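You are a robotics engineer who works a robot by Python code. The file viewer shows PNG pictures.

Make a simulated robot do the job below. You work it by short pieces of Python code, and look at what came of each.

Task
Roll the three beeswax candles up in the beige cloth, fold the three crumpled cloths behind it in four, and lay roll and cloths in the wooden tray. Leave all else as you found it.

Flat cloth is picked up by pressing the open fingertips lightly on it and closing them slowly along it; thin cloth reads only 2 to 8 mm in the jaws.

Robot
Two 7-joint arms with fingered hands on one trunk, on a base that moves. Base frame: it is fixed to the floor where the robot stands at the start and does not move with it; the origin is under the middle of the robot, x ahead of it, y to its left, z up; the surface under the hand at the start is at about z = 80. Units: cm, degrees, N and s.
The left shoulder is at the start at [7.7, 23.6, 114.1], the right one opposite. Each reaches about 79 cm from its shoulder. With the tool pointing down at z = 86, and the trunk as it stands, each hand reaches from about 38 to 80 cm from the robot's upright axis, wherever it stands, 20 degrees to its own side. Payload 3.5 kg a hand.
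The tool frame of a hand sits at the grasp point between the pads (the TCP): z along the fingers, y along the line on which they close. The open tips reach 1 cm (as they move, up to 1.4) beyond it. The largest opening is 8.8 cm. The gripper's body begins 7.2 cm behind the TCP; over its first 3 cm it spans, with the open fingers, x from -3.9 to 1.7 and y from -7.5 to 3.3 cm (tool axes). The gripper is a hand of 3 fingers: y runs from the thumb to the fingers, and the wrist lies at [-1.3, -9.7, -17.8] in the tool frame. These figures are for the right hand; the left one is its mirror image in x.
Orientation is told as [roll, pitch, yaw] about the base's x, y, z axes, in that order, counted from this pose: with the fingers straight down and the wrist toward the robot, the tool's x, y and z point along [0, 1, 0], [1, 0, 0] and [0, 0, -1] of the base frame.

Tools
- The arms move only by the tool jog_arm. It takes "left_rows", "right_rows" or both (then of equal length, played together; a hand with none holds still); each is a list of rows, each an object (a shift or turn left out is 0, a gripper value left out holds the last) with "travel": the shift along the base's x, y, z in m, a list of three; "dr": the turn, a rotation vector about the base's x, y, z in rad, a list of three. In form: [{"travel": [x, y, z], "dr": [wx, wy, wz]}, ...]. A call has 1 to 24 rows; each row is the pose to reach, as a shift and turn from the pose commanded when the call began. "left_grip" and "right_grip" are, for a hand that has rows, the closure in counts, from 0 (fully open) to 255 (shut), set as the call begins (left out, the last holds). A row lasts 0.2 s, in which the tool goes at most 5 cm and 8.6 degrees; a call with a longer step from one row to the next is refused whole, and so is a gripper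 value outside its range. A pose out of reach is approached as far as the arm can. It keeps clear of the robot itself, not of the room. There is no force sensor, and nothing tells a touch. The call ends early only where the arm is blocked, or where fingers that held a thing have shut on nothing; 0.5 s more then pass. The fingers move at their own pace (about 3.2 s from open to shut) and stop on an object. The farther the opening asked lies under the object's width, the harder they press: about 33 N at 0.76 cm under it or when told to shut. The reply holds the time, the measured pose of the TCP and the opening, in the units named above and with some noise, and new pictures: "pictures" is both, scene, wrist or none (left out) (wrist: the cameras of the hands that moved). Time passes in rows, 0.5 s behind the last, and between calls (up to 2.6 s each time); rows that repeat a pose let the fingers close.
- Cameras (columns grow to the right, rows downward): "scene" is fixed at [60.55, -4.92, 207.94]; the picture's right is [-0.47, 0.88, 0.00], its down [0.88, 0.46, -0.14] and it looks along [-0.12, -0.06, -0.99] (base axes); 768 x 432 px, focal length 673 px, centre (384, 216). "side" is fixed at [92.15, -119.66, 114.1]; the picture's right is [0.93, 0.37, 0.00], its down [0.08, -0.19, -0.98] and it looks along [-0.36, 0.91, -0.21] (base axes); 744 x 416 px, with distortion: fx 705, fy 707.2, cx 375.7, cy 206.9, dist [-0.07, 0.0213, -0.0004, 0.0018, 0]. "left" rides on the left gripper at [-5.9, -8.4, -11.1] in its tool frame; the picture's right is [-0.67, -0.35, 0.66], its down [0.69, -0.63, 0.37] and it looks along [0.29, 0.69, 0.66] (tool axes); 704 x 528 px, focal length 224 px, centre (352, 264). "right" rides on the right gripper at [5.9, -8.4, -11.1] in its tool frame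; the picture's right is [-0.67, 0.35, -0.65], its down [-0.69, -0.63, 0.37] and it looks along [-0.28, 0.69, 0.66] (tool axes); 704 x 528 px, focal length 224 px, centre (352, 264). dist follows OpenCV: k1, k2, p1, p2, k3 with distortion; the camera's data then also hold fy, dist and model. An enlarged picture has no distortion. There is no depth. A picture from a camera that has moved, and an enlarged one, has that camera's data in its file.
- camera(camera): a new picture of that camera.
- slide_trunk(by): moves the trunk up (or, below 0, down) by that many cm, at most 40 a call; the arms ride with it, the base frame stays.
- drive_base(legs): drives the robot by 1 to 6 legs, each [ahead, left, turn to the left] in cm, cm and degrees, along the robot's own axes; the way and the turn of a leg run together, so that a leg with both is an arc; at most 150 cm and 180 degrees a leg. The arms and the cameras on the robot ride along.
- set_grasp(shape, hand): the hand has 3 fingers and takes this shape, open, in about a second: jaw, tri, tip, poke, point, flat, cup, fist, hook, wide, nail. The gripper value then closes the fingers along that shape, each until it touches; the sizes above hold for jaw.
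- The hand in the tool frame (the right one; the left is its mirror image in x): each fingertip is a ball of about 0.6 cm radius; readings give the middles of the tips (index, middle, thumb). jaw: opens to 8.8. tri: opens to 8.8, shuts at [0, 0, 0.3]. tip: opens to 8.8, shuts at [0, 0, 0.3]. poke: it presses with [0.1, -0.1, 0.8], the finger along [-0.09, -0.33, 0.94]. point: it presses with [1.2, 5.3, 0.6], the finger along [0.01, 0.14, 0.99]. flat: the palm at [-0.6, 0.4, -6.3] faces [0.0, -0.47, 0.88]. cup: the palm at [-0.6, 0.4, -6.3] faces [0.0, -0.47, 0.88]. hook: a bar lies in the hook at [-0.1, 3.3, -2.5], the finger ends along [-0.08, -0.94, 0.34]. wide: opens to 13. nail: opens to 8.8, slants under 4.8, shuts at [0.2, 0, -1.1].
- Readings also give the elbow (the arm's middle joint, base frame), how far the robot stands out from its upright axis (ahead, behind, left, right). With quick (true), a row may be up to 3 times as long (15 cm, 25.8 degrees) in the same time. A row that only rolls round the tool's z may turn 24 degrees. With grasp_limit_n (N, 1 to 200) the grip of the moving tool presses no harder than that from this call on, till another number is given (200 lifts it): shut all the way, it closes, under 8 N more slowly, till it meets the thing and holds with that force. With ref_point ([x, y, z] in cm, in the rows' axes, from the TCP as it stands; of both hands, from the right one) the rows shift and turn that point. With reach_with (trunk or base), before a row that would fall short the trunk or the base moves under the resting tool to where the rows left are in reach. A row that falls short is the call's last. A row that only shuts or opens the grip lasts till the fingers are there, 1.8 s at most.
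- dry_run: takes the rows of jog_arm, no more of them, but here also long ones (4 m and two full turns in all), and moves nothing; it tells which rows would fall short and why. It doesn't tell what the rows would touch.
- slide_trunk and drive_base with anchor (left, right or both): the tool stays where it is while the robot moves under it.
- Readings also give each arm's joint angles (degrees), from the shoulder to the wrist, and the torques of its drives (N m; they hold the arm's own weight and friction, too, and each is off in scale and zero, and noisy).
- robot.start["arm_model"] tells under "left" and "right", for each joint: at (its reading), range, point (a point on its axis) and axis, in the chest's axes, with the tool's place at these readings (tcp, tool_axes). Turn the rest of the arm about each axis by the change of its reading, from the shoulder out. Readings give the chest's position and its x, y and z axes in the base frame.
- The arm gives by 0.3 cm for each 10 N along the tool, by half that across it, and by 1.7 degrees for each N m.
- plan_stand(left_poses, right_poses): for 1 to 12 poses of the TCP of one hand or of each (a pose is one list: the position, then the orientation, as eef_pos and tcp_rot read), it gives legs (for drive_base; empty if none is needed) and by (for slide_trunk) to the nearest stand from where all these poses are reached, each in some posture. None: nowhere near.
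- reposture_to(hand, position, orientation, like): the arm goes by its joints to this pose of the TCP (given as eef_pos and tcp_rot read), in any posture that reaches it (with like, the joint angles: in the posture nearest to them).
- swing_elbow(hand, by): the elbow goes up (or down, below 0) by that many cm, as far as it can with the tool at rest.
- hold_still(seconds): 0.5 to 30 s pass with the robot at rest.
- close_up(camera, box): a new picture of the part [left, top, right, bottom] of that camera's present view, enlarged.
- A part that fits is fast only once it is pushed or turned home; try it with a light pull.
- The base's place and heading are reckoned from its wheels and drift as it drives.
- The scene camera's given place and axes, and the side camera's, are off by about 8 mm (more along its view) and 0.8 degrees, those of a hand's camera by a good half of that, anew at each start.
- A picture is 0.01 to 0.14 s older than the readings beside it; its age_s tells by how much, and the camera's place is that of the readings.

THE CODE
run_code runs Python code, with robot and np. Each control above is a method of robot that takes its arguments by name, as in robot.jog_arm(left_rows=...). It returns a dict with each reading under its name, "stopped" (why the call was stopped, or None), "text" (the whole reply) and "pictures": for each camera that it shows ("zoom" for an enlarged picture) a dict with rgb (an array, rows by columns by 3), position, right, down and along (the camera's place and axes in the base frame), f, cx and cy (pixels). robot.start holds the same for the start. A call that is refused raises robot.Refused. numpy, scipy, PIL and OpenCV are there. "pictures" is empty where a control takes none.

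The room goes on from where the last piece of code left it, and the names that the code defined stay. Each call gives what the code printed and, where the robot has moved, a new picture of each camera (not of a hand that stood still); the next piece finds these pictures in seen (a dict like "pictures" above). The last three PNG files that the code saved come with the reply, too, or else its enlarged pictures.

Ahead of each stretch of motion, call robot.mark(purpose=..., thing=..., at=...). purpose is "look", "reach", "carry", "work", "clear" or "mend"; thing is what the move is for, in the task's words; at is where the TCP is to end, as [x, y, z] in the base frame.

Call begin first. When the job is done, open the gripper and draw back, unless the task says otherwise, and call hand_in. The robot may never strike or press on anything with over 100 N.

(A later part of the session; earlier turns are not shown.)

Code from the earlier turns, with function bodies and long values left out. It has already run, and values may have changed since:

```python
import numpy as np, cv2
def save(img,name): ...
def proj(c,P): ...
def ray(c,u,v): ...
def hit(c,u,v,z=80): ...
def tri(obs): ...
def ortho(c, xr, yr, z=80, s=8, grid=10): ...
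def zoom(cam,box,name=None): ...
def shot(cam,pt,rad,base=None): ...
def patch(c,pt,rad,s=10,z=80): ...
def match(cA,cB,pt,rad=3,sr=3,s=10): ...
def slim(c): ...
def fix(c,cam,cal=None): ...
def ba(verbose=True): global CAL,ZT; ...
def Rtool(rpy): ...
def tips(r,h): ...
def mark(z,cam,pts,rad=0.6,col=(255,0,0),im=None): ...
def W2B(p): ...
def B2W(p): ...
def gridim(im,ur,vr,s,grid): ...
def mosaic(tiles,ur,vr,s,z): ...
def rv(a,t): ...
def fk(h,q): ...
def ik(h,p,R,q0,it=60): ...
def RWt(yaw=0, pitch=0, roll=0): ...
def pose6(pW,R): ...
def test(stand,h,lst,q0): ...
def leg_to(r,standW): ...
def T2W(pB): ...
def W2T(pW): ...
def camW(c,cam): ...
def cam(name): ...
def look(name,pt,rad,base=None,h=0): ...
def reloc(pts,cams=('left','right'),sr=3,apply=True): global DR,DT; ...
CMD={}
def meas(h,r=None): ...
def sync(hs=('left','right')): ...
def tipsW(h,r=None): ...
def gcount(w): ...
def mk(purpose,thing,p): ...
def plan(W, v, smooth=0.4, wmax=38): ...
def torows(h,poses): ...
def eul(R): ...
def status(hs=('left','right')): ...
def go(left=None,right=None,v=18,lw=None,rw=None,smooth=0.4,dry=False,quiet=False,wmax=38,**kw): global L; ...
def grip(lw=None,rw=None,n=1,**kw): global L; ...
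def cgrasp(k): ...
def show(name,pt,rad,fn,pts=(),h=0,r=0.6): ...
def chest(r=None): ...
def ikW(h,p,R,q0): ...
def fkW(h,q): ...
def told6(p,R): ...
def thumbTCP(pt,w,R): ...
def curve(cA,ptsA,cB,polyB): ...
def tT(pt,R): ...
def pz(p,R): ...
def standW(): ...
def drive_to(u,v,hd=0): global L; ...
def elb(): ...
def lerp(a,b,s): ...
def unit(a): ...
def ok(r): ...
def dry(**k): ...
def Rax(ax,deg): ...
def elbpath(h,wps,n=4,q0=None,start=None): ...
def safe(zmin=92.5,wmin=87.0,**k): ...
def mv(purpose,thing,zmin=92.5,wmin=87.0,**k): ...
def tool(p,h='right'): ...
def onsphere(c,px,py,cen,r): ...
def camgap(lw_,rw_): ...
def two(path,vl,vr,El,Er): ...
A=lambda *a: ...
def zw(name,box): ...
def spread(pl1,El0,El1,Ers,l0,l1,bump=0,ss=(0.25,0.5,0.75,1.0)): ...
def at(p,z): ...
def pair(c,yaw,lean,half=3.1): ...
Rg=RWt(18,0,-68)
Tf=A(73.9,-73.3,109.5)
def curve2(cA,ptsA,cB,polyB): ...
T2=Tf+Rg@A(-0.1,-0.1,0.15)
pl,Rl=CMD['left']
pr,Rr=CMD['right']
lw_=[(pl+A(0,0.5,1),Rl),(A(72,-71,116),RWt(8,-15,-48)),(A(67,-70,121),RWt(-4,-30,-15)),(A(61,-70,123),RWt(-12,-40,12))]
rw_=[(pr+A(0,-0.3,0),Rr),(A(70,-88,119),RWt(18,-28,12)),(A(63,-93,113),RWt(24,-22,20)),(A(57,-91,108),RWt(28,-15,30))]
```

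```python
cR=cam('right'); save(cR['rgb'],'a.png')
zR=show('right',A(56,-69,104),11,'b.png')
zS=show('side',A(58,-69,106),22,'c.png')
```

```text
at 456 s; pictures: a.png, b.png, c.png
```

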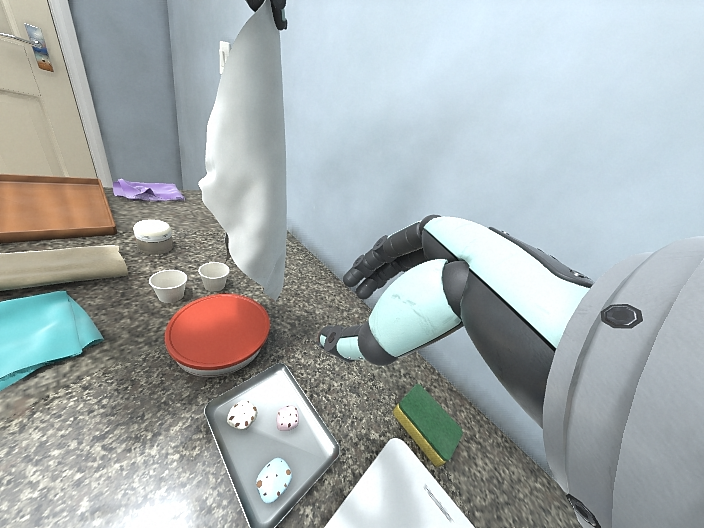

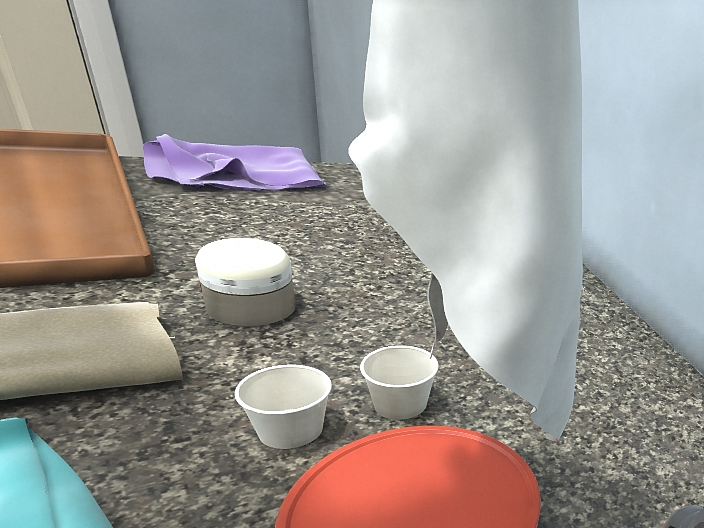

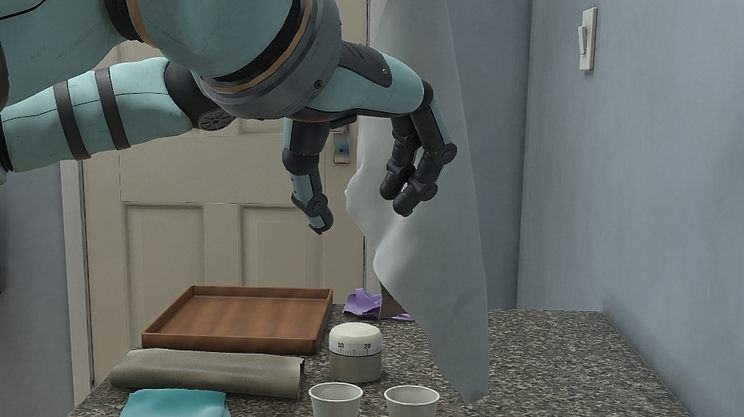

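```python
zR=show('right',A(55.5,-69,103),5,'a.png')
zS=show('side',A(56,-69,103),8,'b.png')
cL=cam('left'); 
zL=show('left',A(57,-69,103),9,'c.png')
print(cL['position'], zR['position'], zS['position'])
```

```text
[ 46.49296817 -75.39912359 124.30887757] [ 47.43440643 -96.94728887 117.78139775] [  59.31397307 -138.45324392  114.58304574]
at 457 s; pictures: a.png, b.png, c.png
```

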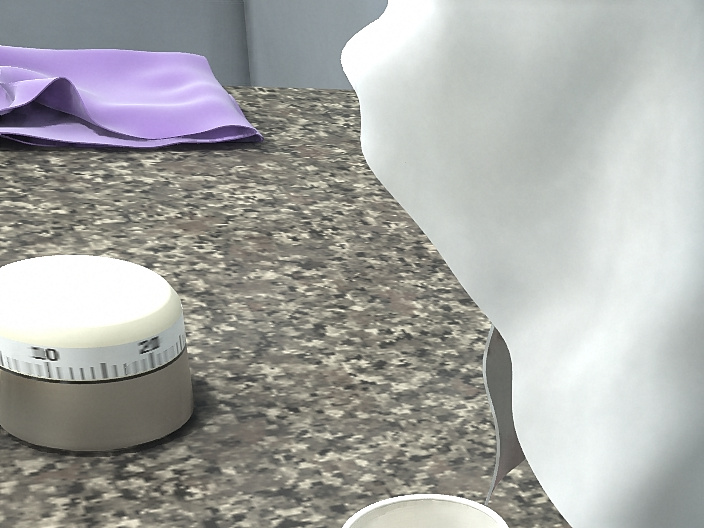

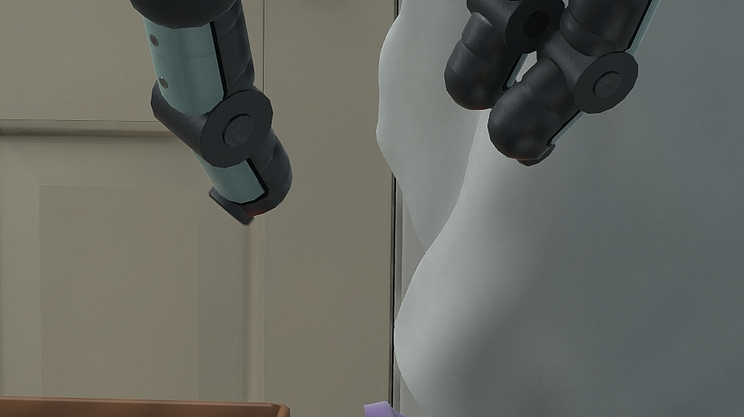

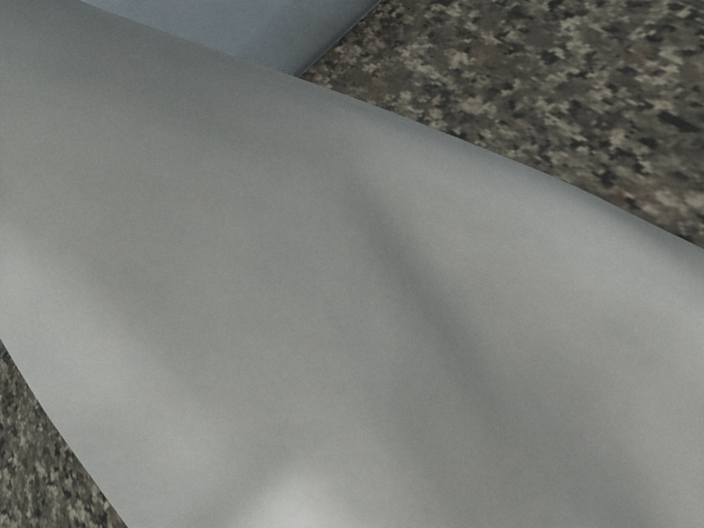

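```python
save(cL['rgb'],'a.png')
zT=show('scene',A(58,-69,105),14,'b.png')
zS=show('side',A(58,-69,106),16,'c.png')
print(proj(cL,A(56,-69,103)), proj(cL,A(61,-70,123)), zT['position'])
```

```text
[668.17410107 584.29350738] [350.05046134 298.91846258] [ 57.33225681 -19.43036198 209.26664668]
at 457 s; pictures: a.png, b.png, c.png
```

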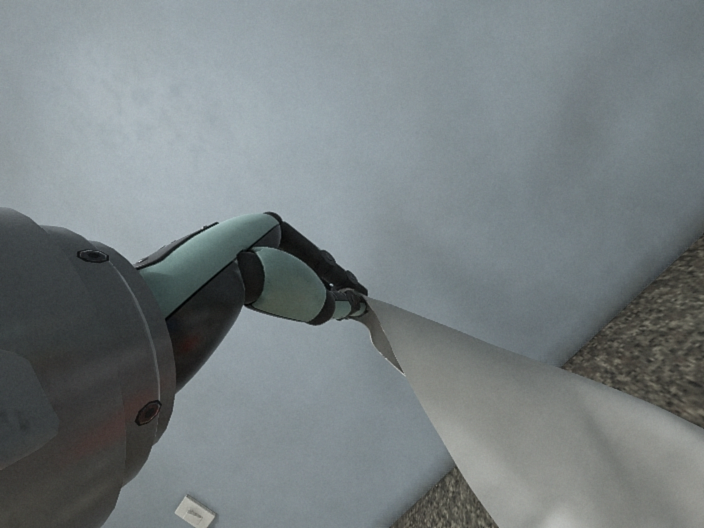

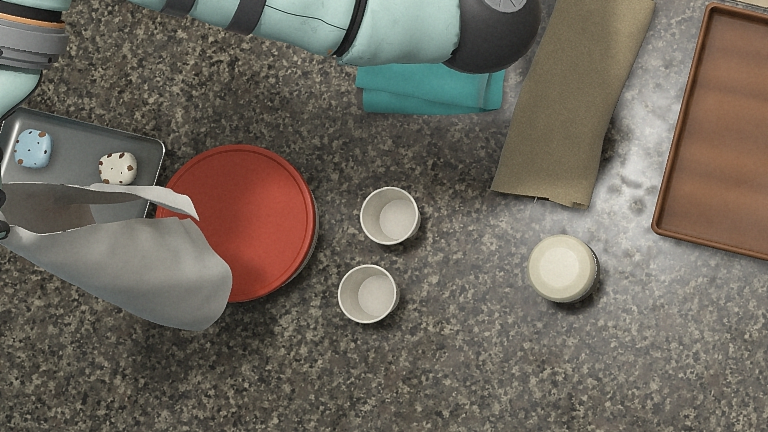

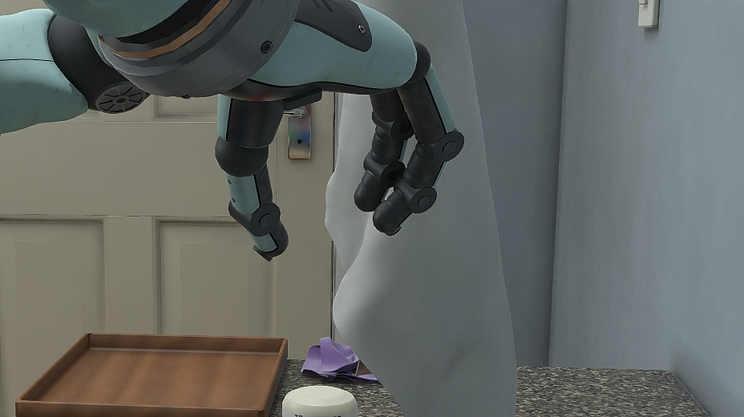

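```python
cT=cam('scene')
zT=zw('scene',[0,120,128,260]) if False else None
print(proj(cT,A(56,-65,104)))
q=proj(cT,A(57,-68,106)); 
zT=zw('scene',[max(0,q[0]-70),q[1]-40,max(0,q[0]-70)+142,q[1]+40]); save(zT['rgb'],'a.png')
zR=show('right',A(55.5,-68,106),7,'b.png')
zS=show('side',A(56,-67,105),7,'c.png')
```

```text
[101.74931916 234.35809388]
at 457 s; pictures: a.png, b.png, c.png
```

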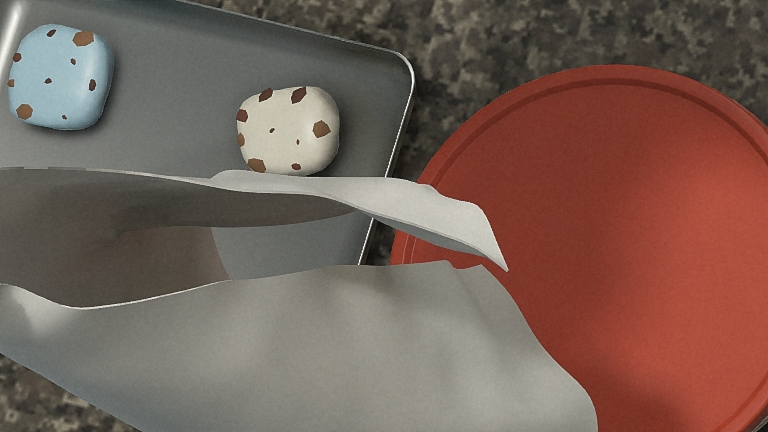

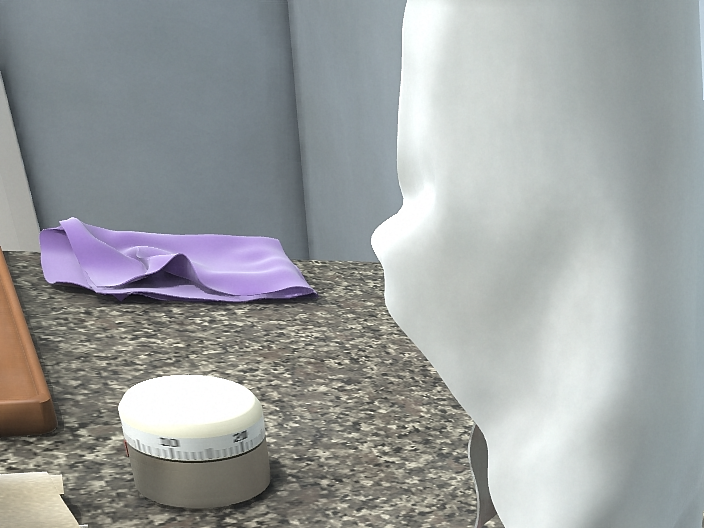

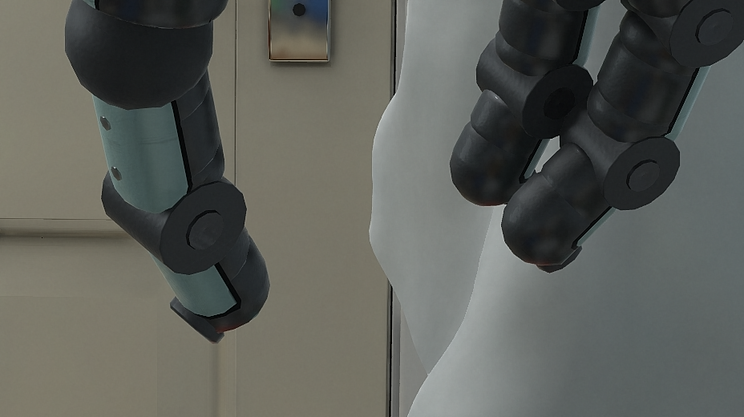

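```python
pl=meas('left')[0]
for name,px in [('tip',(508,270)),('bend',(480,204)),('bump',(432,186)),('edge1',(440,236)),('edge2',(360,210)),('edge3',(210,180)),('farcorner',(447,260)),('far2',(483,264))]:
    print(name)
    for z in (98,101,104,107,110,113):
        p=hit(zT,*px,z); print('  ',p.round(1),'d',round(np.linalg.norm(p-pl),1),'R',proj(zR,p).round(),'S',proj(zS,p).round())
```

```text
tip
   [ 57.6 -67.4  98. ] d 25.3 R [445. 464.] S [457. 537.]
   [ 57.6 -66.1 101. ] d 22.6 R [431. 374.] S [461. 386.]
   [ 57.6 -64.8 104. ] d 20.0 R [416. 278.] S [464. 237.]
   [ 57.6 -63.5 107. ] d 17.6 R [400. 176.] S [468.  91.]
   [ 57.6 -62.2 110. ] d 15.5 R [383.  67.] S [472. -52.]
   [ 57.6 -61.  113. ] d 14.0 R [365. -49.] S [ 475. -193.]
bend
   [ 55.9 -68.9  98. ] d 25.5 R [405. 492.] S [370. 550.]
   [ 55.9 -67.5 101. ] d 22.7 R [390. 396.] S [377. 397.]
   [ 56.  -66.2 104. ] d 20.0 R [374. 294.] S [384. 245.]
   [ 56.  -64.9 107. ] d 17.6 R [357. 186.] S [390.  97.]
   [ 56.  -63.5 110. ] d 15.4 R [339.  70.] S [397. -49.]
   [ 56.1 -62.2 113. ] d 13.7 R [319. -54.] S [ 404. -192.]
bump
   [ 55.7 -70.5  98. ] d 25.5 R [416. 518.] S [357. 568.]
   [ 55.7 -69.1 101. ] d 22.6 R [400. 420.] S [364. 411.]
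   [ 55.8 -67.7 104. ] d 19.8 R [384. 315.] S [372. 256.]
   [ 55.8 -66.3 107. ] d 17.2 R [366. 203.] S [379. 104.]
   [ 55.9 -65.  110. ] d 14.9 R [347.  83.] S [386. -45.]
   [ 55.9 -63.6 113. ] d 13.0 R [327. -45.] S [ 393. -191.]
edge1
   [ 57.1 -69.8  98. ] d 25.3 R [454. 500.] S [428. 562.]
   [ 57.1 -68.4 101. ] d 22.4 R [439. 406.] S [433. 406.]
   [ 57.1 -67.  104. ] d 19.6 R [424. 306.] S [438. 252.]
   [ 57.1 -65.7 107. ] d 17.0 R [407. 199.] S [443. 102.]
   [ 57.1 -64.3 110. ] d 14.7 R [389.  85.] S [447. -46.]
   [ 57.2 -63.  113. ] d 12.9 R [370. -37.] S [ 452. -191.]
edge2
   [ 56.9 -72.4  98. ] d 25.4 R [478. 544.] S [414. 593.]
   [ 56.9 -71.  101. ] d 22.4 R [463. 445.] S [419. 430.]
   [ 57.  -69.5 104. ] d 19.4 R [446. 340.] S [425. 270.]
   [ 57.  -68.1 107. ] d 16.6 R [429. 228.] S [430. 114.]
   [ 57.  -66.7 110. ] d 14.0 R [410. 108.] S [436. -39.]
   [ 57.  -65.2 113. ] d 11.8 R [391. -20.] S [ 441. -189.]
edge3
   [ 57.1 -77.1  98. ] d 26.2 R [546. 630.] S [414. 656.]
   [ 57.1 -75.6 101. ] d 23.0 R [530. 523.] S [420. 479.]
   [ 57.1 -74.  104. ] d 19.8 R [512. 410.] S [426. 306.]
   [ 57.1 -72.5 107. ] d 16.6 R [494. 289.] S [432. 138.]
   [ 57.1 -70.9 110. ] d 13.6 R [474. 160.] S [437. -25.]
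   [ 57.2 -69.4 113. ] d 10.7 R [453.  21.] S [ 443. -184.]
farcorner
   [ 57.8 -69.3  98. ] d 25.2 R [470. 491.] S [461. 558.]
   [ 57.8 -68.  101. ] d 22.3 R [455. 399.] S [465. 403.]
   [ 57.8 -66.6 104. ] d 19.6 R [440. 300.] S [469. 250.]
   [ 57.7 -65.3 107. ] d 17.0 R [424. 196.] S [472. 100.]
   [ 57.7 -63.9 110. ] d 14.7 R [406.  84.] S [476. -47.]
   [ 57.7 -62.6 113. ] d 12.9 R [388. -35.] S [ 479. -192.]
far2
   [ 57.6 -68.2  98. ] d 25.3 R [453. 475.] S [456. 546.]
   [ 57.6 -66.9 101. ] d 22.5 R [439. 384.] S [460. 393.]
   [ 57.6 -65.6 104. ] d 19.8 R [424. 287.] S [463. 242.]
   [ 57.6 -64.3 107. ] d 17.3 R [408. 184.] S [467.  95.]
   [ 57.6 -63.  110. ] d 15.2 R [391.  74.] S [471. -50.]
   [ 57.6 -61.6 113. ] d 13.5 R [373. -44.] S [ 475. -193.]
at 457 s; pictures: none, as the robot has not moved
```

```python
def tryp(h,wps,sh=(0,0,0),q0=None,start=None):
    sh=np.array(sh,float)
    st=(CMD[h][0],CMD[h][1]) if start is None else (start[0]-sh,start[1])
    o=elbpath(h,[(p-sh,R) for p,R in wps],n=6,q0=q0,start=st)
    e=o[-1]; return dict(err=round(max(a[2] for a in o),1),q=e[3].round().astype(int).tolist(),elb=(e[0]+sh).round().tolist(),wr=(e[1]+sh).round().tolist(),minelb=round(min(a[0][2] for a in o)+sh[2]),qf=e[3])
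for bu in (0,-11):
  for PL in (A(52,-70,121),A(52,-60,121)):
    for yl in (30,50,70):
        r=tryp('left',[(PL,RWt(yl,-40,12))],(bu,0,0)); r.pop('qf'); print('bu',bu,PL,'yl',yl,r)
        pw=PL+Rax([0,0,1],yl+12)@A(-4.6,3.4,-18.8)
        for ro in (-45,-70):
            r=tryp('right',[(pw,RWt(yl-10,0,ro))],(bu,0,0)); r.pop('qf'); print('      R',ro,pw.round(),r,camgap([(PL,RWt(yl,-40,12))],[(pw,RWt(yl-10,0,ro))]))
```

```text
bu 0 [ 52. -70. 121.] yl 30 {'err': 0.0, 'q': [148, 38, -94, 96, 135, -159, 168], 'elb': [30.0, -54.0, 131.0], 'wr': [37.0, -82.0, 128.0], 'minelb': 115}
      R -45 [ 46. -71. 102.] {'err': 0.0, 'q': [138, 16, -92, 93, 119, -125, 109], 'elb': [34.0, -90.0, 124.0], 'wr': [33.0, -63.0, 116.0], 'minelb': 112} [(29.3, 22.3, 25.6)]
      R -70 [ 46. -71. 102.] {'err': 0.0, 'q': [143, 3, -103, 85, 127, -138, 107], 'elb': [31.0, -84.0, 123.0], 'wr': [32.0, -59.0, 109.0], 'minelb': 113} [(33.1, 25.1, 29.8)]
bu 0 [ 52. -70. 121.] yl 50 {'err': 0.0, 'q': [158, 23, -116, 77, 153, -156, 170], 'elb': [27.0, -62.0, 133.0], 'wr': [42.0, -86.0, 128.0], 'minelb': 115}
      R -45 [ 47. -72. 102.] {'err': 0.0, 'q': [128, 28, -84, 110, 100, -118, 93], 'elb': [36.0, -97.0, 122.0], 'wr': [32.0, -70.0, 116.0], 'minelb': 111} [(29.3, 22.3, 25.6)]
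      R -70 [ 47. -72. 102.] {'err': 0.0, 'q': [135, 17, -96, 108, 104, -135, 102], 'elb': [35.0, -91.0, 123.0], 'wr': [29.0, -66.0, 109.0], 'minelb': 112} [(33.1, 25.1, 29.8)]
bu 0 [ 52. -70. 121.] yl 70 {'err': 7.7, 'q': [161, 2, -145, 51, 162, -153, 159], 'elb': [25.0, -71.0, 129.0], 'wr': [46.0, -90.0, 128.0], 'minelb': 115}
      R -45 [ 48. -74. 102.] {'err': 0.0, 'q': [115, 40, -74, 121, 83, -105, 67], 'elb': [38.0, -105.0, 117.0], 'wr': [33.0, -77.0, 116.0], 'minelb': 110} [(29.3, 22.3, 25.6)]
      R -70 [ 48. -74. 102.] {'err': 0.0, 'q': [117, 31, -84, 125, 74, -127, 77], 'elb': [39.0, -100.0, 117.0], 'wr': [29.0, -74.0, 109.0], 'minelb': 111} [(33.1, 25.1, 29.8)]
bu 0 [ 52. -60. 121.] yl 30 {'err': 0.0, 'q': [142, 57, -90, 111, 129, -162, 165], 'elb': [30.0, -44.0, 129.0], 'wr': [37.0, -72.0, 128.0], 'minelb': 114}
      R -45 [ 46. -61. 102.] {'err': 0.0, 'q': [139, -4, -90, 62, 118, -124, 97], 'elb': [30.0, -81.0, 120.0], 'wr': [33.0, -53.0, 116.0], 'minelb': 112} [(29.3, 22.3, 25.6)]
      R -70 [ 46. -61. 102.] {'err': 0.0, 'q': [139, -18, -98, 47, 119, -138, 89], 'elb': [26.0, -76.0, 116.0], 'wr': [32.0, -49.0, 109.0], 'minelb': 113} [(33.1, 25.1, 29.8)]
bu 0 [ 52. -60. 121.] yl 50 {'err': 0.0, 'q': [158, 42, -117, 95, 143, -154, 170], 'elb': [27.0, -52.0, 134.0], 'wr': [42.0, -76.0, 128.0], 'minelb': 115}
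      R -45 [ 47. -62. 102.] {'err': 0.0, 'q': [132, 10, -84, 87, 100, -114, 87], 'elb': [34.0, -88.0, 121.0], 'wr': [32.0, -60.0, 116.0], 'minelb': 111} [(29.3, 22.3, 25.6)]
      R -70 [ 47. -62. 102.] {'err': 0.0, 'q': [136, 0, -93, 82, 101, -129, 89], 'elb': [32.0, -83.0, 120.0], 'wr': [29.0, -56.0, 109.0], 'minelb': 112} [(33.1, 25.1, 29.8)]
bu 0 [ 52. -60. 121.] yl 70 {'err': 0.0, 'q': [162, 24, -138, 76, 162, -150, 167], 'elb': [26.0, -61.0, 134.0], 'wr': [48.0, -78.0, 128.0], 'minelb': 115}
      R -45 [ 48. -64. 102.] {'err': 0.0, 'q': [122, 22, -77, 102, 83, -102, 67], 'elb': [38.0, -95.0, 118.0], 'wr': [33.0, -67.0, 116.0], 'minelb': 110} [(29.3, 22.3, 25.6)]
      R -70 [ 48. -64. 102.] {'err': 0.0, 'q': [125, 14, -87, 104, 75, -120, 75], 'elb': [37.0, -91.0, 118.0], 'wr': [29.0, -64.0, 109.0], 'minelb': 111} [(33.1, 25.1, 29.8)]
bu -11 [ 52. -70. 121.] yl 30 {'err': 0.1, 'q': [112, 20, -45, 70, 69, -162, 126], 'elb': [28.0, -58.0, 114.0], 'wr': [37.0, -82.0, 128.0], 'minelb': 114}
      R -45 [ 46. -71. 102.] {'err': 0.0, 'q': [126, 14, -88, 70, 100, -118, 84], 'elb': [25.0, -90.0, 118.0], 'wr': [33.0, -63.0, 116.0], 'minelb': 112} [(29.3, 22.3, 25.6)]
      R -70 [ 46. -71. 102.] {'err': 0.0, 'q': [127, 3, -97, 62, 98, -130, 82], 'elb': [24.0, -85.0, 116.0], 'wr': [32.0, -59.0, 109.0], 'minelb': 112} [(33.1, 25.1, 29.8)]
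bu -11 [ 52. -70. 121.] yl 50 {'err': 0.1, 'q': [131, 13, -79, 38, 101, -160, 143], 'elb': [24.0, -65.0, 121.0], 'wr': [42.0, -86.0, 128.0], 'minelb': 115}
      R -45 [ 47. -72. 102.] {'err': 0.0, 'q': [118, 27, -80, 89, 84, -106, 68], 'elb': [27.0, -98.0, 117.0], 'wr': [32.0, -70.0, 116.0], 'minelb': 111} [(29.3, 22.3, 25.6)]
      R -70 [ 47. -72. 102.] {'err': 0.0, 'q': [120, 20, -89, 90, 77, -121, 72], 'elb': [27.0, -94.0, 116.0], 'wr': [29.0, -66.0, 109.0], 'minelb': 111} [(33.1, 25.1, 29.8)]
bu -11 [ 52. -70. 121.] yl 70 {'err': 3.3, 'q': [132, 0, -85, 11, 97, -158, 140], 'elb': [22.0, -71.0, 118.0], 'wr': [44.0, -87.0, 127.0], 'minelb': 115}
      R -45 [ 48. -74. 102.] {'err': 0.0, 'q': [107, 37, -70, 99, 73, -89, 41], 'elb': [28.0, -105.0, 113.0], 'wr': [33.0, -77.0, 116.0], 'minelb': 110} [(29.3, 22.3, 25.6)]
      R -70 [ 48. -74. 102.] {'err': 0.0, 'q': [107, 33, -79, 106, 53, -101, 48], 'elb': [28.0, -103.0, 112.0], 'wr': [29.0, -74.0, 109.0], 'minelb': 110} [(33.1, 25.1, 29.8)]
bu -11 [ 52. -60. 121.] yl 30 {'err': 0.0, 'q': [105, 36, -43, 86, 74, -161, 123], 'elb': [28.0, -49.0, 113.0], 'wr': [37.0, -71.0, 128.0], 'minelb': 113}
      R -45 [ 46. -61. 102.] {'err': 0.1, 'q': [130, -21, -86, 11, 93, -103, 55], 'elb': [16.0, -76.0, 112.0], 'wr': [33.0, -53.0, 116.0], 'minelb': 112} [(29.3, 22.3, 25.6)]
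      R -70 [ 46. -61. 102.] {'err': 8.0, 'q': [126, -21, -91, 14, 80, -111, 53], 'elb': [17.0, -76.0, 111.0], 'wr': [35.0, -54.0, 113.0], 'minelb': 111} [(33.1, 25.1, 29.8)]
bu -11 [ 52. -60. 121.] yl 50 {'err': 0.0, 'q': [132, 35, -90, 66, 115, -162, 154], 'elb': [24.0, -53.0, 124.0], 'wr': [42.0, -76.0, 128.0], 'minelb': 114}
      R -45 [ 47. -62. 102.] {'err': 0.0, 'q': [124, 7, -81, 64, 84, -101, 62], 'elb': [25.0, -88.0, 116.0], 'wr': [32.0, -60.0, 116.0], 'minelb': 111} [(29.3, 22.3, 25.6)]
      R -70 [ 47. -62. 102.] {'err': 0.0, 'q': [125, -1, -90, 61, 76, -111, 62], 'elb': [23.0, -84.0, 115.0], 'wr': [29.0, -56.0, 109.0], 'minelb': 112} [(33.1, 25.1, 29.8)]
bu -11 [ 52. -60. 121.] yl 70 {'err': 0.0, 'q': [133, 15, -107, 25, 123, -161, 146], 'elb': [24.0, -64.0, 121.0], 'wr': [48.0, -78.0, 128.0], 'minelb': 115}
      R -45 [ 48. -64. 102.] {'err': 0.0, 'q': [115, 20, -74, 80, 73, -87, 42], 'elb': [28.0, -95.0, 114.0], 'wr': [33.0, -67.0, 116.0], 'minelb': 110} [(29.3, 22.3, 25.6)]
      R -70 [ 48. -64. 102.] {'err': 0.0, 'q': [116, 16, -83, 85, 56, -97, 50], 'elb': [27.0, -93.0, 114.0], 'wr': [29.0, -64.0, 109.0], 'minelb': 111} [(33.1, 25.1, 29.8)]
at 457 s; pictures: none, as the robot has not moved
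```

```python
for bu in (-11,):
  for PL in (A(40,-72,116),):
    for yl in (-10,10,30):
      for pi in (-20,-45,-65):
        for ro in (30,50,70):
          r=tryp('left',[(PL,RWt(yl,pi,ro))],(bu,0,0)); r.pop('qf'); print((yl,pi,ro),r)
```

```text
(-10, -20, 30) {'err': 0.0, 'q': [124, 42, -64, 107, 118, -153, 126], 'elb': [25.0, -49.0, 122.0], 'wr': [24.0, -77.0, 128.0], 'minelb': 115}
(-10, -20, 50) {'err': 0.0, 'q': [136, 36, -83, 102, 128, -161, 131], 'elb': [23.0, -54.0, 126.0], 'wr': [25.0, -82.0, 124.0], 'minelb': 115}
(-10, -20, 70) {'err': 0.0, 'q': [146, 26, -102, 96, 133, -162, 129], 'elb': [20.0, -59.0, 129.0], 'wr': [26.0, -86.0, 120.0], 'minelb': 115}
(-10, -45, 30) {'err': 0.0, 'q': [123, 44, -73, 121, 104, -162, 148], 'elb': [25.0, -48.0, 121.0], 'wr': [21.0, -77.0, 120.0], 'minelb': 113}
(-10, -45, 50) {'err': 0.0, 'q': [145, 34, -100, 111, 121, -162, 158], 'elb': [21.0, -56.0, 129.0], 'wr': [22.0, -82.0, 118.0], 'minelb': 113}
(-10, -45, 70) {'err': 0.0, 'q': [155, 18, -118, 99, 134, -161, 156], 'elb': [17.0, -64.0, 131.0], 'wr': [25.0, -86.0, 114.0], 'minelb': 114}
(-10, -65, 30) {'err': 0.0, 'q': [90, 28, -52, 125, 45, -162, 116], 'elb': [28.0, -51.0, 104.0], 'wr': [20.0, -76.0, 114.0], 'minelb': 104}
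(-10, -65, 50) {'err': 0.0, 'q': [86, 15, -50, 112, 20, -162, 95], 'elb': [27.0, -57.0, 100.0], 'wr': [23.0, -82.0, 112.0], 'minelb': 100}
(-10, -65, 70) {'err': 0.0, 'q': [87, 9, -51, 97, 3, -162, 85], 'elb': [27.0, -60.0, 99.0], 'wr': [27.0, -86.0, 110.0], 'minelb': 99}
(10, -20, 30) {'err': 0.0, 'q': [139, 36, -84, 94, 138, -158, 146], 'elb': [22.0, -54.0, 128.0], 'wr': [27.0, -82.0, 128.0], 'minelb': 115}
(10, -20, 50) {'err': 0.0, 'q': [148, 25, -102, 84, 147, -161, 139], 'elb': [20.0, -60.0, 129.0], 'wr': [29.0, -87.0, 124.0], 'minelb': 115}
(10, -20, 70) {'err': 0.0, 'q': [152, 13, -118, 75, 153, -162, 129], 'elb': [18.0, -66.0, 129.0], 'wr': [31.0, -90.0, 120.0], 'minelb': 116}
(10, -45, 30) {'err': 0.0, 'q': [146, 33, -99, 106, 129, -160, 168], 'elb': [20.0, -56.0, 130.0], 'wr': [23.0, -83.0, 120.0], 'minelb': 114}
(10, -45, 50) {'err': 0.0, 'q': [155, 19, -115, 92, 142, -159, 161], 'elb': [17.0, -63.0, 131.0], 'wr': [27.0, -87.0, 118.0], 'minelb': 114}
(10, -45, 70) {'err': 0.0, 'q': [157, 4, -131, 78, 154, -161, 151], 'elb': [16.0, -70.0, 128.0], 'wr': [31.0, -90.0, 114.0], 'minelb': 115}
(10, -65, 30) {'err': 0.0, 'q': [85, 9, -44, 109, 15, -162, 97], 'elb': [27.0, -59.0, 98.0], 'wr': [23.0, -83.0, 114.0], 'minelb': 98}
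(10, -65, 50) {'err': 0.0, 'q': [86, 3, -44, 93, -1, -162, 87], 'elb': [26.0, -62.0, 98.0], 'wr': [27.0, -87.0, 112.0], 'minelb': 98}
(10, -65, 70) {'err': 0.0, 'q': [159, -6, -145, 76, 159, -160, 166], 'elb': [14.0, -74.0, 126.0], 'wr': [32.0, -90.0, 110.0], 'minelb': 113}
(30, -20, 30) {'err': 0.0, 'q': [149, 26, -103, 77, 155, -158, 154], 'elb': [19.0, -60.0, 130.0], 'wr': [31.0, -86.0, 128.0], 'minelb': 115}
(30, -20, 50) {'err': 0.7, 'q': [157, 8, -131, 61, 162, -147, 125], 'elb': [16.0, -69.0, 129.0], 'wr': [35.0, -90.0, 124.0], 'minelb': 116}
(30, -20, 70) {'err': 6.3, 'q': [153, -7, -145, 47, 162, -158, 113], 'elb': [16.0, -74.0, 124.0], 'wr': [36.0, -94.0, 120.0], 'minelb': 116}
(30, -45, 30) {'err': 0.0, 'q': [155, 19, -116, 87, 148, -157, 169], 'elb': [17.0, -64.0, 131.0], 'wr': [28.0, -88.0, 120.0], 'minelb': 114}
(30, -45, 50) {'err': 0.0, 'q': [157, 3, -134, 69, 162, -158, 154], 'elb': [15.0, -71.0, 128.0], 'wr': [33.0, -91.0, 118.0], 'minelb': 115}
(30, -45, 70) {'err': 7.2, 'q': [154, -13, -145, 52, 162, -161, 136], 'elb': [14.0, -76.0, 122.0], 'wr': [33.0, -96.0, 114.0], 'minelb': 115}
(30, -65, 30) {'err': 0.0, 'q': [165, 4, -135, 90, 141, -140, 170], 'elb': [12.0, -71.0, 131.0], 'wr': [28.0, -88.0, 114.0], 'minelb': 113}
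(30, -65, 50) {'err': 0.7, 'q': [159, -7, -145, 71, 162, -157, 166], 'elb': [14.0, -74.0, 126.0], 'wr': [33.0, -91.0, 112.0], 'minelb': 113}
(30, -65, 70) {'err': 13.3, 'q': [155, -21, -145, 54, 162, -162, 151], 'elb': [12.0, -79.0, 119.0], 'wr': [29.0, -99.0, 108.0], 'minelb': 115}
at 457 s; pictures: none, as the robot has not moved
```

```python
def chain(h,wps,sh=(0,0,0),q0=None,start=None,names=None):
    sh=np.array(sh,float); st=(CMD[h][0],CMD[h][1]) if start is None else (start[0]-sh,start[1])
    o=elbpath(h,[(p-sh,R) for p,R in wps],n=6,q0=q0,start=st)
    for i in range(len(wps)):
        seg=o[6*i:6*i+6]; e=seg[-1]
        print(h[0],i,wps[i][0].round(),'err',round(max(a[2] for a in seg),1),'q',e[3].round().astype(int).tolist(),'elb',(e[0]+sh).round(),'wr',(e[1]+sh).round())
    return o
def P2(c,lean,half=8.7,rl=0,rr=0,yaw=0):
    Rz=Rax([0,0,1],yaw); Rm=Rz@Rax([1,0,0],lean)
    return (c+Rz@A(half,0,0),Rm@RWt(-90,0,rl)),(c-Rz@A(half,0,0),Rm@RWt(90,0,rr))
for bu in (-8,-11):
    seq=[P2(A(36.7,-70,111),0),P2(A(36.7,-76,102),10),P2(A(36.7,-92,93),10),P2(A(36.7,-82,92),-10),P2(A(36.7,-72,82.2),-30)]
    print('bu',bu)
    chain('left',[(A(42,-69,118),RWt(20,-20,30)),(A(44,-70,115),RWt(-35,-10,15))]+[s[0] for s in seq],(bu,0,0))
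    chain('right',[(A(27,-84,101),RWt(50,-20,-30)),(A(36,-71,99),RWt(45,0,-55)),(A(31,-71,103),RWt(70,0,-30))]+[s[1] for s in seq],(bu,0,0))
```

```text
bu -8
l 0 [ 42. -69. 118.] err 0.0 q [147, 38, -94, 91, 148, -158, 150] elb [ 23. -54. 131.] wr [ 31. -81. 130.]
l 1 [ 44. -70. 115.] err 0.0 q [93, 29, -15, 107, 118, -162, 92] elb [ 31. -50. 107.] wr [ 32. -66. 131.]
l 2 [ 45. -70. 111.] err 0.0 q [93, 25, -5, 74, 151, -162, 43] elb [ 32. -51. 106.] wr [ 47. -60. 129.]
l 3 [ 45. -76. 102.] err 0.0 q [87, 13, -10, 76, 134, -162, 40] elb [ 31. -57. 101.] wr [ 47. -70. 121.]
l 4 [ 45. -92.  93.] err 0.0 q [91, -17, 6, 51, 70, -129, 0] elb [ 25. -70. 100.] wr [ 47. -86. 112.]
l 5 [ 45. -82.  92.] err 0.0 q [70, -14, 17, 82, 92, -148, 6] elb [ 23. -66.  91.] wr [ 47. -69. 108.]
l 6 [ 45. -72.  82.] err 0.0 q [54, -10, 33, 82, 107, -147, -16] elb [ 20. -61.  85.] wr [ 47. -55.  93.]
r 0 [ 27. -84. 101.] err 12.6 q [88, 52, -47, 142, 98, -141, 113] elb [  28. -115.  107.] wr [ 21. -88. 115.]
r 1 [ 36. -71.  99.] err 7.5 q [109, 17, -73, 114, 108, -162, 112] elb [ 31. -94. 111.] wr [ 19. -68. 110.]
r 2 [ 31. -71. 103.] err 0.0 q [87, 13, -36, 126, 111, -156, 81] elb [ 30. -97. 100.] wr [ 20. -77. 119.]
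r 3 [ 28. -70. 111.] err 0.0 q [94, 11, -17, 105, 139, -145, 68] elb [ 31. -95. 105.] wr [ 29. -80. 129.]
r 4 [ 28. -76. 102.] err 0.0 q [68, 11, -10, 125, 135, -147, 60] elb [ 27. -99.  91.] wr [ 29. -89. 118.]
r 5 [ 28. -92.  93.] err 0.0 q [41, 26, 9, 132, 153, -152, 42] elb [  17. -112.   84.] wr [  29. -105.  109.]
r 6 [ 28. -82.  92.] err 0.0 q [60, 23, -22, 127, 138, -153, 60] elb [  25. -107.   89.] wr [ 29. -88. 111.]
r 7 [ 28. -72.  82.] err 0.0 q [63, 4, -45, 103, 120, -161, 64] elb [ 24. -96.  88.] wr [ 29. -72. 102.]
bu -11
l 0 [ 42. -69. 118.] err 0.0 q [142, 36, -90, 85, 142, -160, 146] elb [ 21. -54. 129.] wr [ 31. -81. 130.]
l 1 [ 44. -70. 115.] err 0.0 q [92, 22, -9, 100, 108, -162, 81] elb [ 29. -53. 105.] wr [ 32. -66. 131.]
l 2 [ 45. -70. 111.] err 0.0 q [96, 23, -3, 64, 144, -162, 35] elb [ 29. -53. 108.] wr [ 47. -60. 129.]
l 3 [ 45. -76. 102.] err 0.0 q [90, 9, -4, 65, 125, -162, 31] elb [ 28. -59. 103.] wr [ 47. -70. 121.]
l 4 [ 45. -92.  93.] err 0.0 q [100, -12, 6, 33, 67, -115, -11] elb [ 24. -70. 105.] wr [ 47. -86. 112.]
l 5 [ 45. -82.  92.] err 0.0 q [75, -10, 17, 72, 87, -138, -4] elb [ 22. -65.  93.] wr [ 47. -69. 108.]
l 6 [ 45. -72.  82.] err 0.0 q [59, -6, 31, 72, 101, -137, -25] elb [ 19. -59.  86.] wr [ 47. -55.  93.]
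r 0 [ 27. -84. 101.] err 9.9 q [85, 54, -47, 142, 87, -129, 99] elb [  24. -116.  106.] wr [ 19. -89. 114.]
r 1 [ 36. -71.  99.] err 5.0 q [103, 17, -69, 110, 95, -155, 97] elb [ 28. -95. 108.] wr [ 19. -68. 110.]
r 2 [ 31. -71. 103.] err 0.0 q [90, 20, -39, 122, 99, -136, 65] elb [  28. -100.  103.] wr [ 20. -77. 119.]
r 3 [ 28. -70. 111.] err 0.0 q [97, 19, -24, 99, 133, -128, 51] elb [ 29. -98. 107.] wr [ 29. -80. 129.]
r 4 [ 28. -76. 102.] err 0.0 q [71, 21, -15, 118, 125, -126, 42] elb [  25. -104.   94.] wr [ 29. -89. 118.]
r 5 [ 28. -92.  93.] err 0.0 q [43, 35, 3, 125, 140, -132, 23] elb [  15. -115.   86.] wr [  29. -105.  109.]
r 6 [ 28. -82.  92.] err 0.0 q [64, 30, -26, 121, 128, -135, 43] elb [  23. -109.   92.] wr [ 29. -88. 111.]
r 7 [ 28. -72.  82.] err 0.0 q [71, 10, -49, 98, 111, -140, 47] elb [ 24. -97.  91.] wr [ 29. -72. 102.]
at 457 s; pictures: none, as the robot has not moved
```

```python
for PL,E in ((A(57,-68,121),(20,-20,30)),(A(57,-68,121),(25,-30,25)),(A(57,-64,121),(30,-25,25))):
    chain('left',[(PL,RWt(*E))]); print(dry(left=[(PL,RWt(*E))]))
for pw in (A(51,-70,102),A(51,-66,102)):
  for yw,ro in ((30,-55),(45,-55),(60,-55),(45,-75)):
    chain('right',[(A(44,-83,104),RWt(50,-15,-20)),(pw,RWt(yw,0,ro))]); print(dry(right=[(A(44,-83,104),RWt(50,-15,-20)),(pw,RWt(yw,0,ro))]))
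```

```text
l 0 [ 57. -68. 121.] err 0.0 q [137, 34, -82, 72, 131, -162, 134] elb [ 34. -55. 126.] wr [ 46. -80. 133.]
OK
l 0 [ 57. -68. 121.] err 0.0 q [138, 35, -87, 78, 129, -162, 146] elb [ 34. -54. 127.] wr [ 45. -81. 131.]
OK
l 0 [ 57. -64. 121.] err 0.0 q [139, 39, -90, 77, 135, -162, 145] elb [ 33. -52. 128.] wr [ 46. -77. 132.]
OK
r 0 [ 44. -83. 104.] err 0.0 q [100, 66, -56, 139, 86, -88, 74] elb [  32. -119.  114.] wr [ 31. -90. 118.]
r 1 [ 51. -70. 102.] err 0.0 q [128, 15, -88, 89, 103, -129, 94] elb [ 36. -91. 120.] wr [ 36. -63. 113.]
OK
r 0 [ 44. -83. 104.] err 0.0 q [100, 66, -56, 139, 86, -88, 74] elb [  32. -119.  114.] wr [ 31. -90. 118.]
r 1 [ 51. -70. 102.] err 0.0 q [122, 22, -82, 101, 88, -121, 81] elb [ 38. -95. 118.] wr [ 34. -67. 113.]
OK
r 0 [ 44. -83. 104.] err 0.0 q [100, 66, -56, 139, 86, -88, 74] elb [  32. -119.  114.] wr [ 31. -90. 118.]
r 1 [ 51. -70. 102.] err 0.0 q [115, 29, -77, 111, 74, -109, 64] elb [  39. -100.  116.] wr [ 34. -71. 113.]
OK
r 0 [ 44. -83. 104.] err 0.0 q [100, 66, -56, 139, 86, -88, 74] elb [  32. -119.  114.] wr [ 31. -90. 118.]
r 1 [ 51. -70. 102.] err 0.0 q [125, 15, -92, 100, 87, -134, 87] elb [ 37. -91. 118.] wr [ 32. -65. 108.]
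OK
r 0 [ 44. -83. 104.] err 0.0 q [100, 66, -56, 139, 86, -88, 74] elb [  32. -119.  114.] wr [ 31. -90. 118.]
r 1 [ 51. -66. 102.] err 0.0 q [129, 8, -87, 79, 102, -127, 90] elb [ 35. -87. 119.] wr [ 36. -59. 113.]
OK
r 0 [ 44. -83. 104.] err 0.0 q [100, 66, -56, 139, 86, -88, 74] elb [  32. -119.  114.] wr [ 31. -90. 118.]
r 1 [ 51. -66. 102.] err 0.0 q [124, 15, -82, 92, 87, -119, 79] elb [ 37. -91. 118.] wr [ 34. -63. 113.]
OK
r 0 [ 44. -83. 104.] err 0.0 q [100, 66, -56, 139, 86, -88, 74] elb [  32. -119.  114.] wr [ 31. -90. 118.]
r 1 [ 51. -66. 102.] err 0.0 q [117, 22, -77, 102, 74, -108, 64] elb [ 38. -96. 116.] wr [ 34. -67. 113.]
OK
r 0 [ 44. -83. 104.] err 0.0 q [100, 66, -56, 139, 86, -88, 74] elb [  32. -119.  114.] wr [ 31. -90. 118.]
r 1 [ 51. -66. 102.] err 0.0 q [126, 8, -91, 91, 85, -131, 82] elb [ 36. -88. 117.] wr [ 32. -61. 108.]
OK
at 457 s; pictures: scene, side
```

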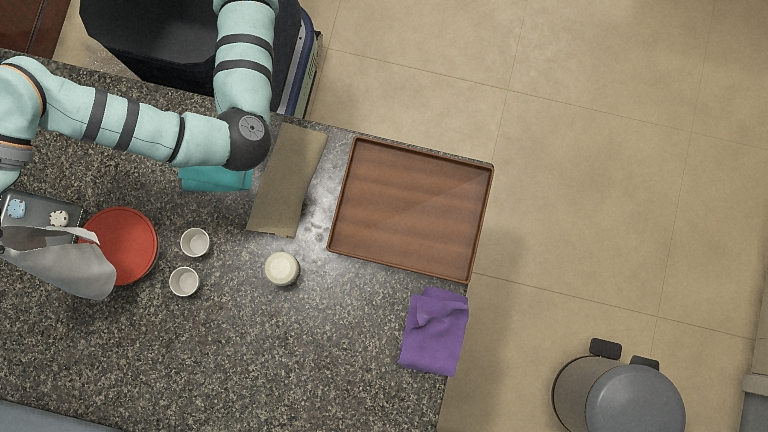

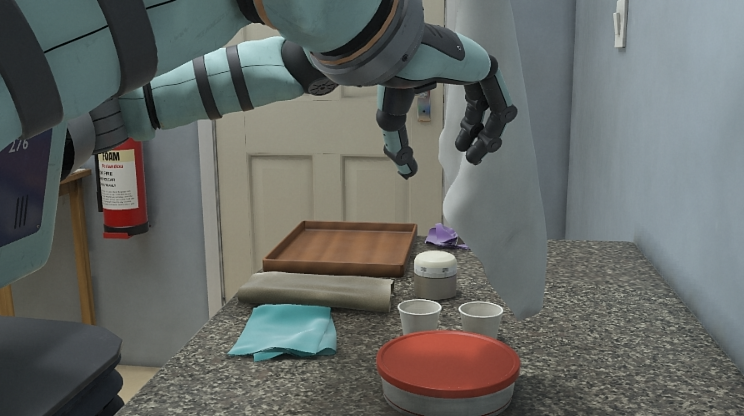

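```python
lw_=[(A(59,-65,121.5),RWt(28,-25,25))]; rw_=[(A(47,-83,103),RWt(55,-15,-25))]
print(camgap(lw_,rw_))
mv('reach','white cloth',left=lw_,right=rw_,v=12,rw=3.6)
zR=show('right',A(55,-67,104),11,'a.png')
zT=show('scene',A(56,-65,104),8,'b.png')
zS=show('side',A(56,-66,104),14,'c.png')
```

```text
[(27.7, 19.2, 29.6)]
left lowest elbow [ 38. -48. 116.] wrist [ 42. -71. 131.] ikerr 0.0 q [135, 36, -82, 71, 126, -162, 138]
right lowest elbow [  29. -123.  110.] wrist [ 34. -91. 117.] ikerr 0.0 q [96, 65, -56, 135, 79, -84, 63]
dry OK
t 459.9 10 rows
left at [ 58.99 -65.   121.47] rpy [ 25.1 -25.1  28.1] err [-0.01  0.   -0.03] 0.2 w 0.0 q [138, 36, -88, 71, 124, -154, 133]
right at [ 47.1  -83.05 102.98] rpy [-24.7 -15.1  55. ] err [ 0.1  -0.05 -0.02] 0.3 w 3.55 q [95, 64, -55, 135, 80, -85, 63]
elbows [ 33. -54. 127.] [  33. -119.  112.]
at 461 s; pictures: scene, right, left, side, a.png, b.png, c.png
```

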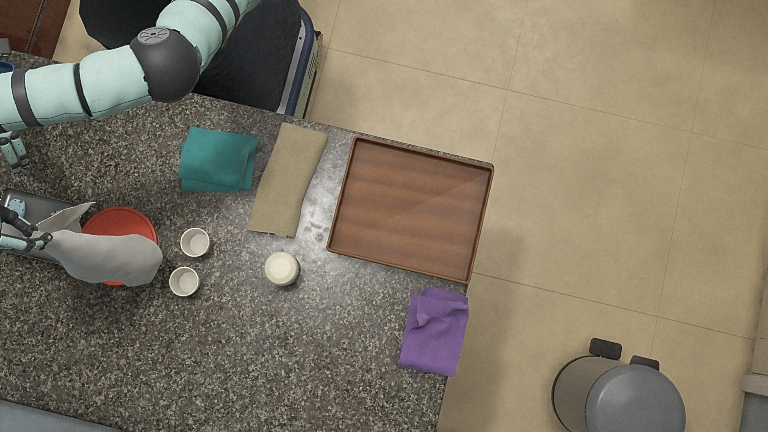

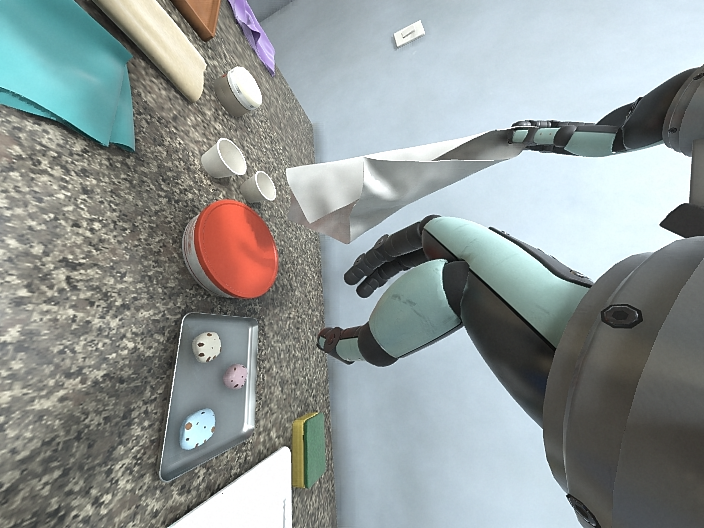

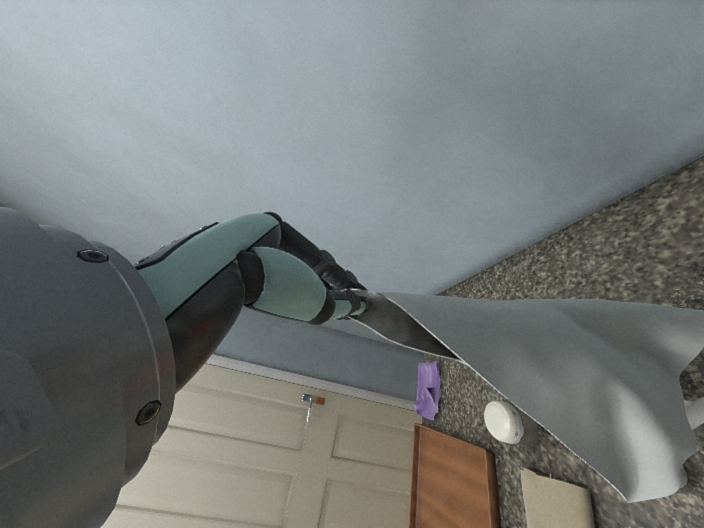

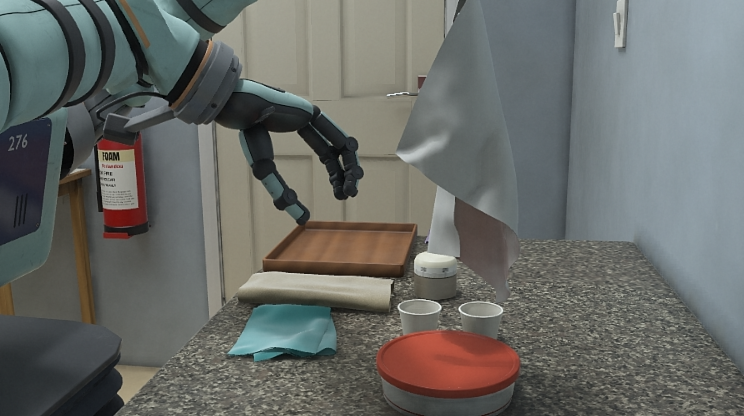

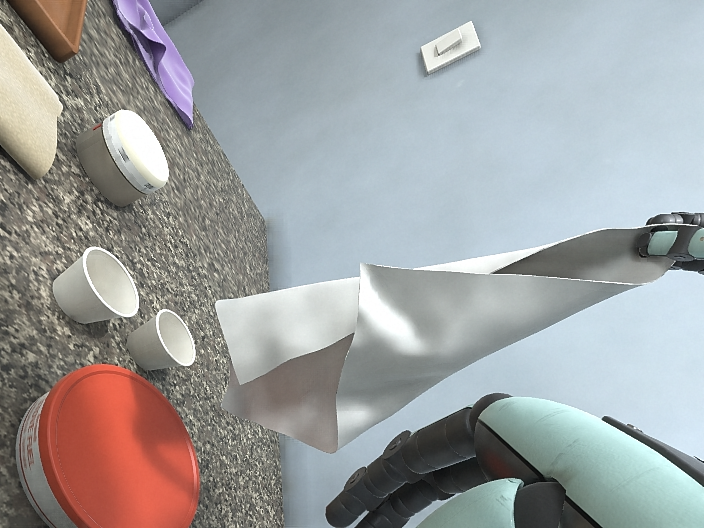

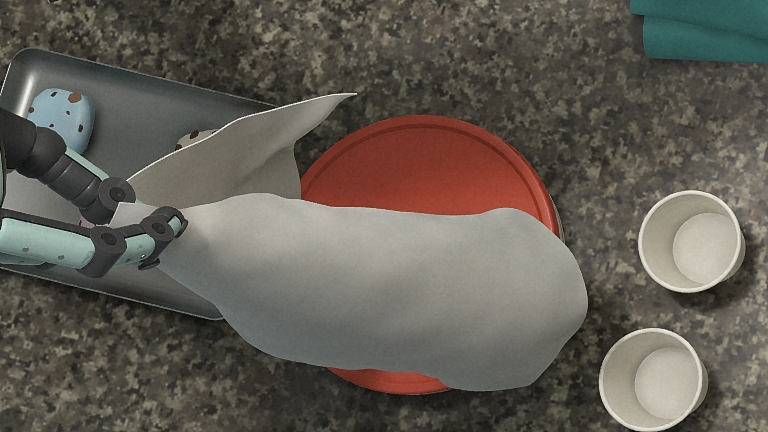

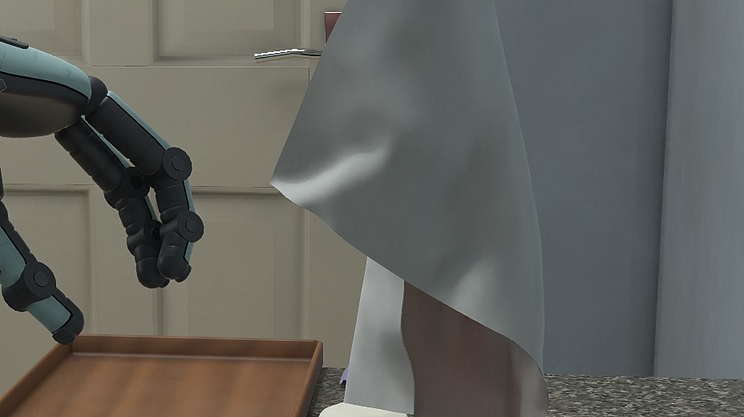

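```python
W2,e=tri([(zR,361,264),(zT,357,94),(zS,271,183)]); print(W2,e,np.linalg.norm(W2-meas('left')[0]))
print(tri([(zR,361,264),(zT,357,94)]),tri([(zR,361,264),(zS,271,183)]))
print('short edge'); curve(zS,[(285,148),(300,112),(320,60)],zT,[(357,94),(338,93),(240,117),(195,143),(135,175)])
print('long edge'); curve(zS,[(290,199),(315,215),(365,255),(440,302)],zR,[(361,264),(359,290),(353,335),(341,375),(336,420),(337,452)])
print('W4',tri([(zR,217,301),(seen['side'],427,253)]))
zR2=show('right',W2,4,'a.png'); zT2=show('scene',W2,3,'b.png')
```

```text
[ 51.02517304 -66.39196666 104.75096917] [0.08, 0.09, 0.07] 18.571608908913802
(array([ 50.99120058, -66.39366413, 104.79887253]), [0.07, 0.07]) (array([ 51.07923847, -66.40489849, 104.75381355]), [0.06, 0.06])
short edge
(285, 148) [ 51.86 -67.66 106.48] [0.0, 0.0]
(300, 112) [ 52.58 -68.09 108.15] [0.0, 0.0]
(320, 60) [ 53.49 -68.37 110.48] [0.0, 0.0]
long edge
(290, 199) [ 52.09 -67.61 104.14] [0.0, 0.0]
(315, 215) [ 53.28 -68.07 103.49] [0.0, 0.0]
(365, 255) [ 55.61 -68.98 101.86] [0.01, 0.01]
(440, 302) [ 59.   -69.96  99.98] [0.0, 0.0]
W4 (array([ 67.42372812, -45.57496795,  88.25845845]), [4.03, 4.03])
at 464 s; pictures: a.png, b.png
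```

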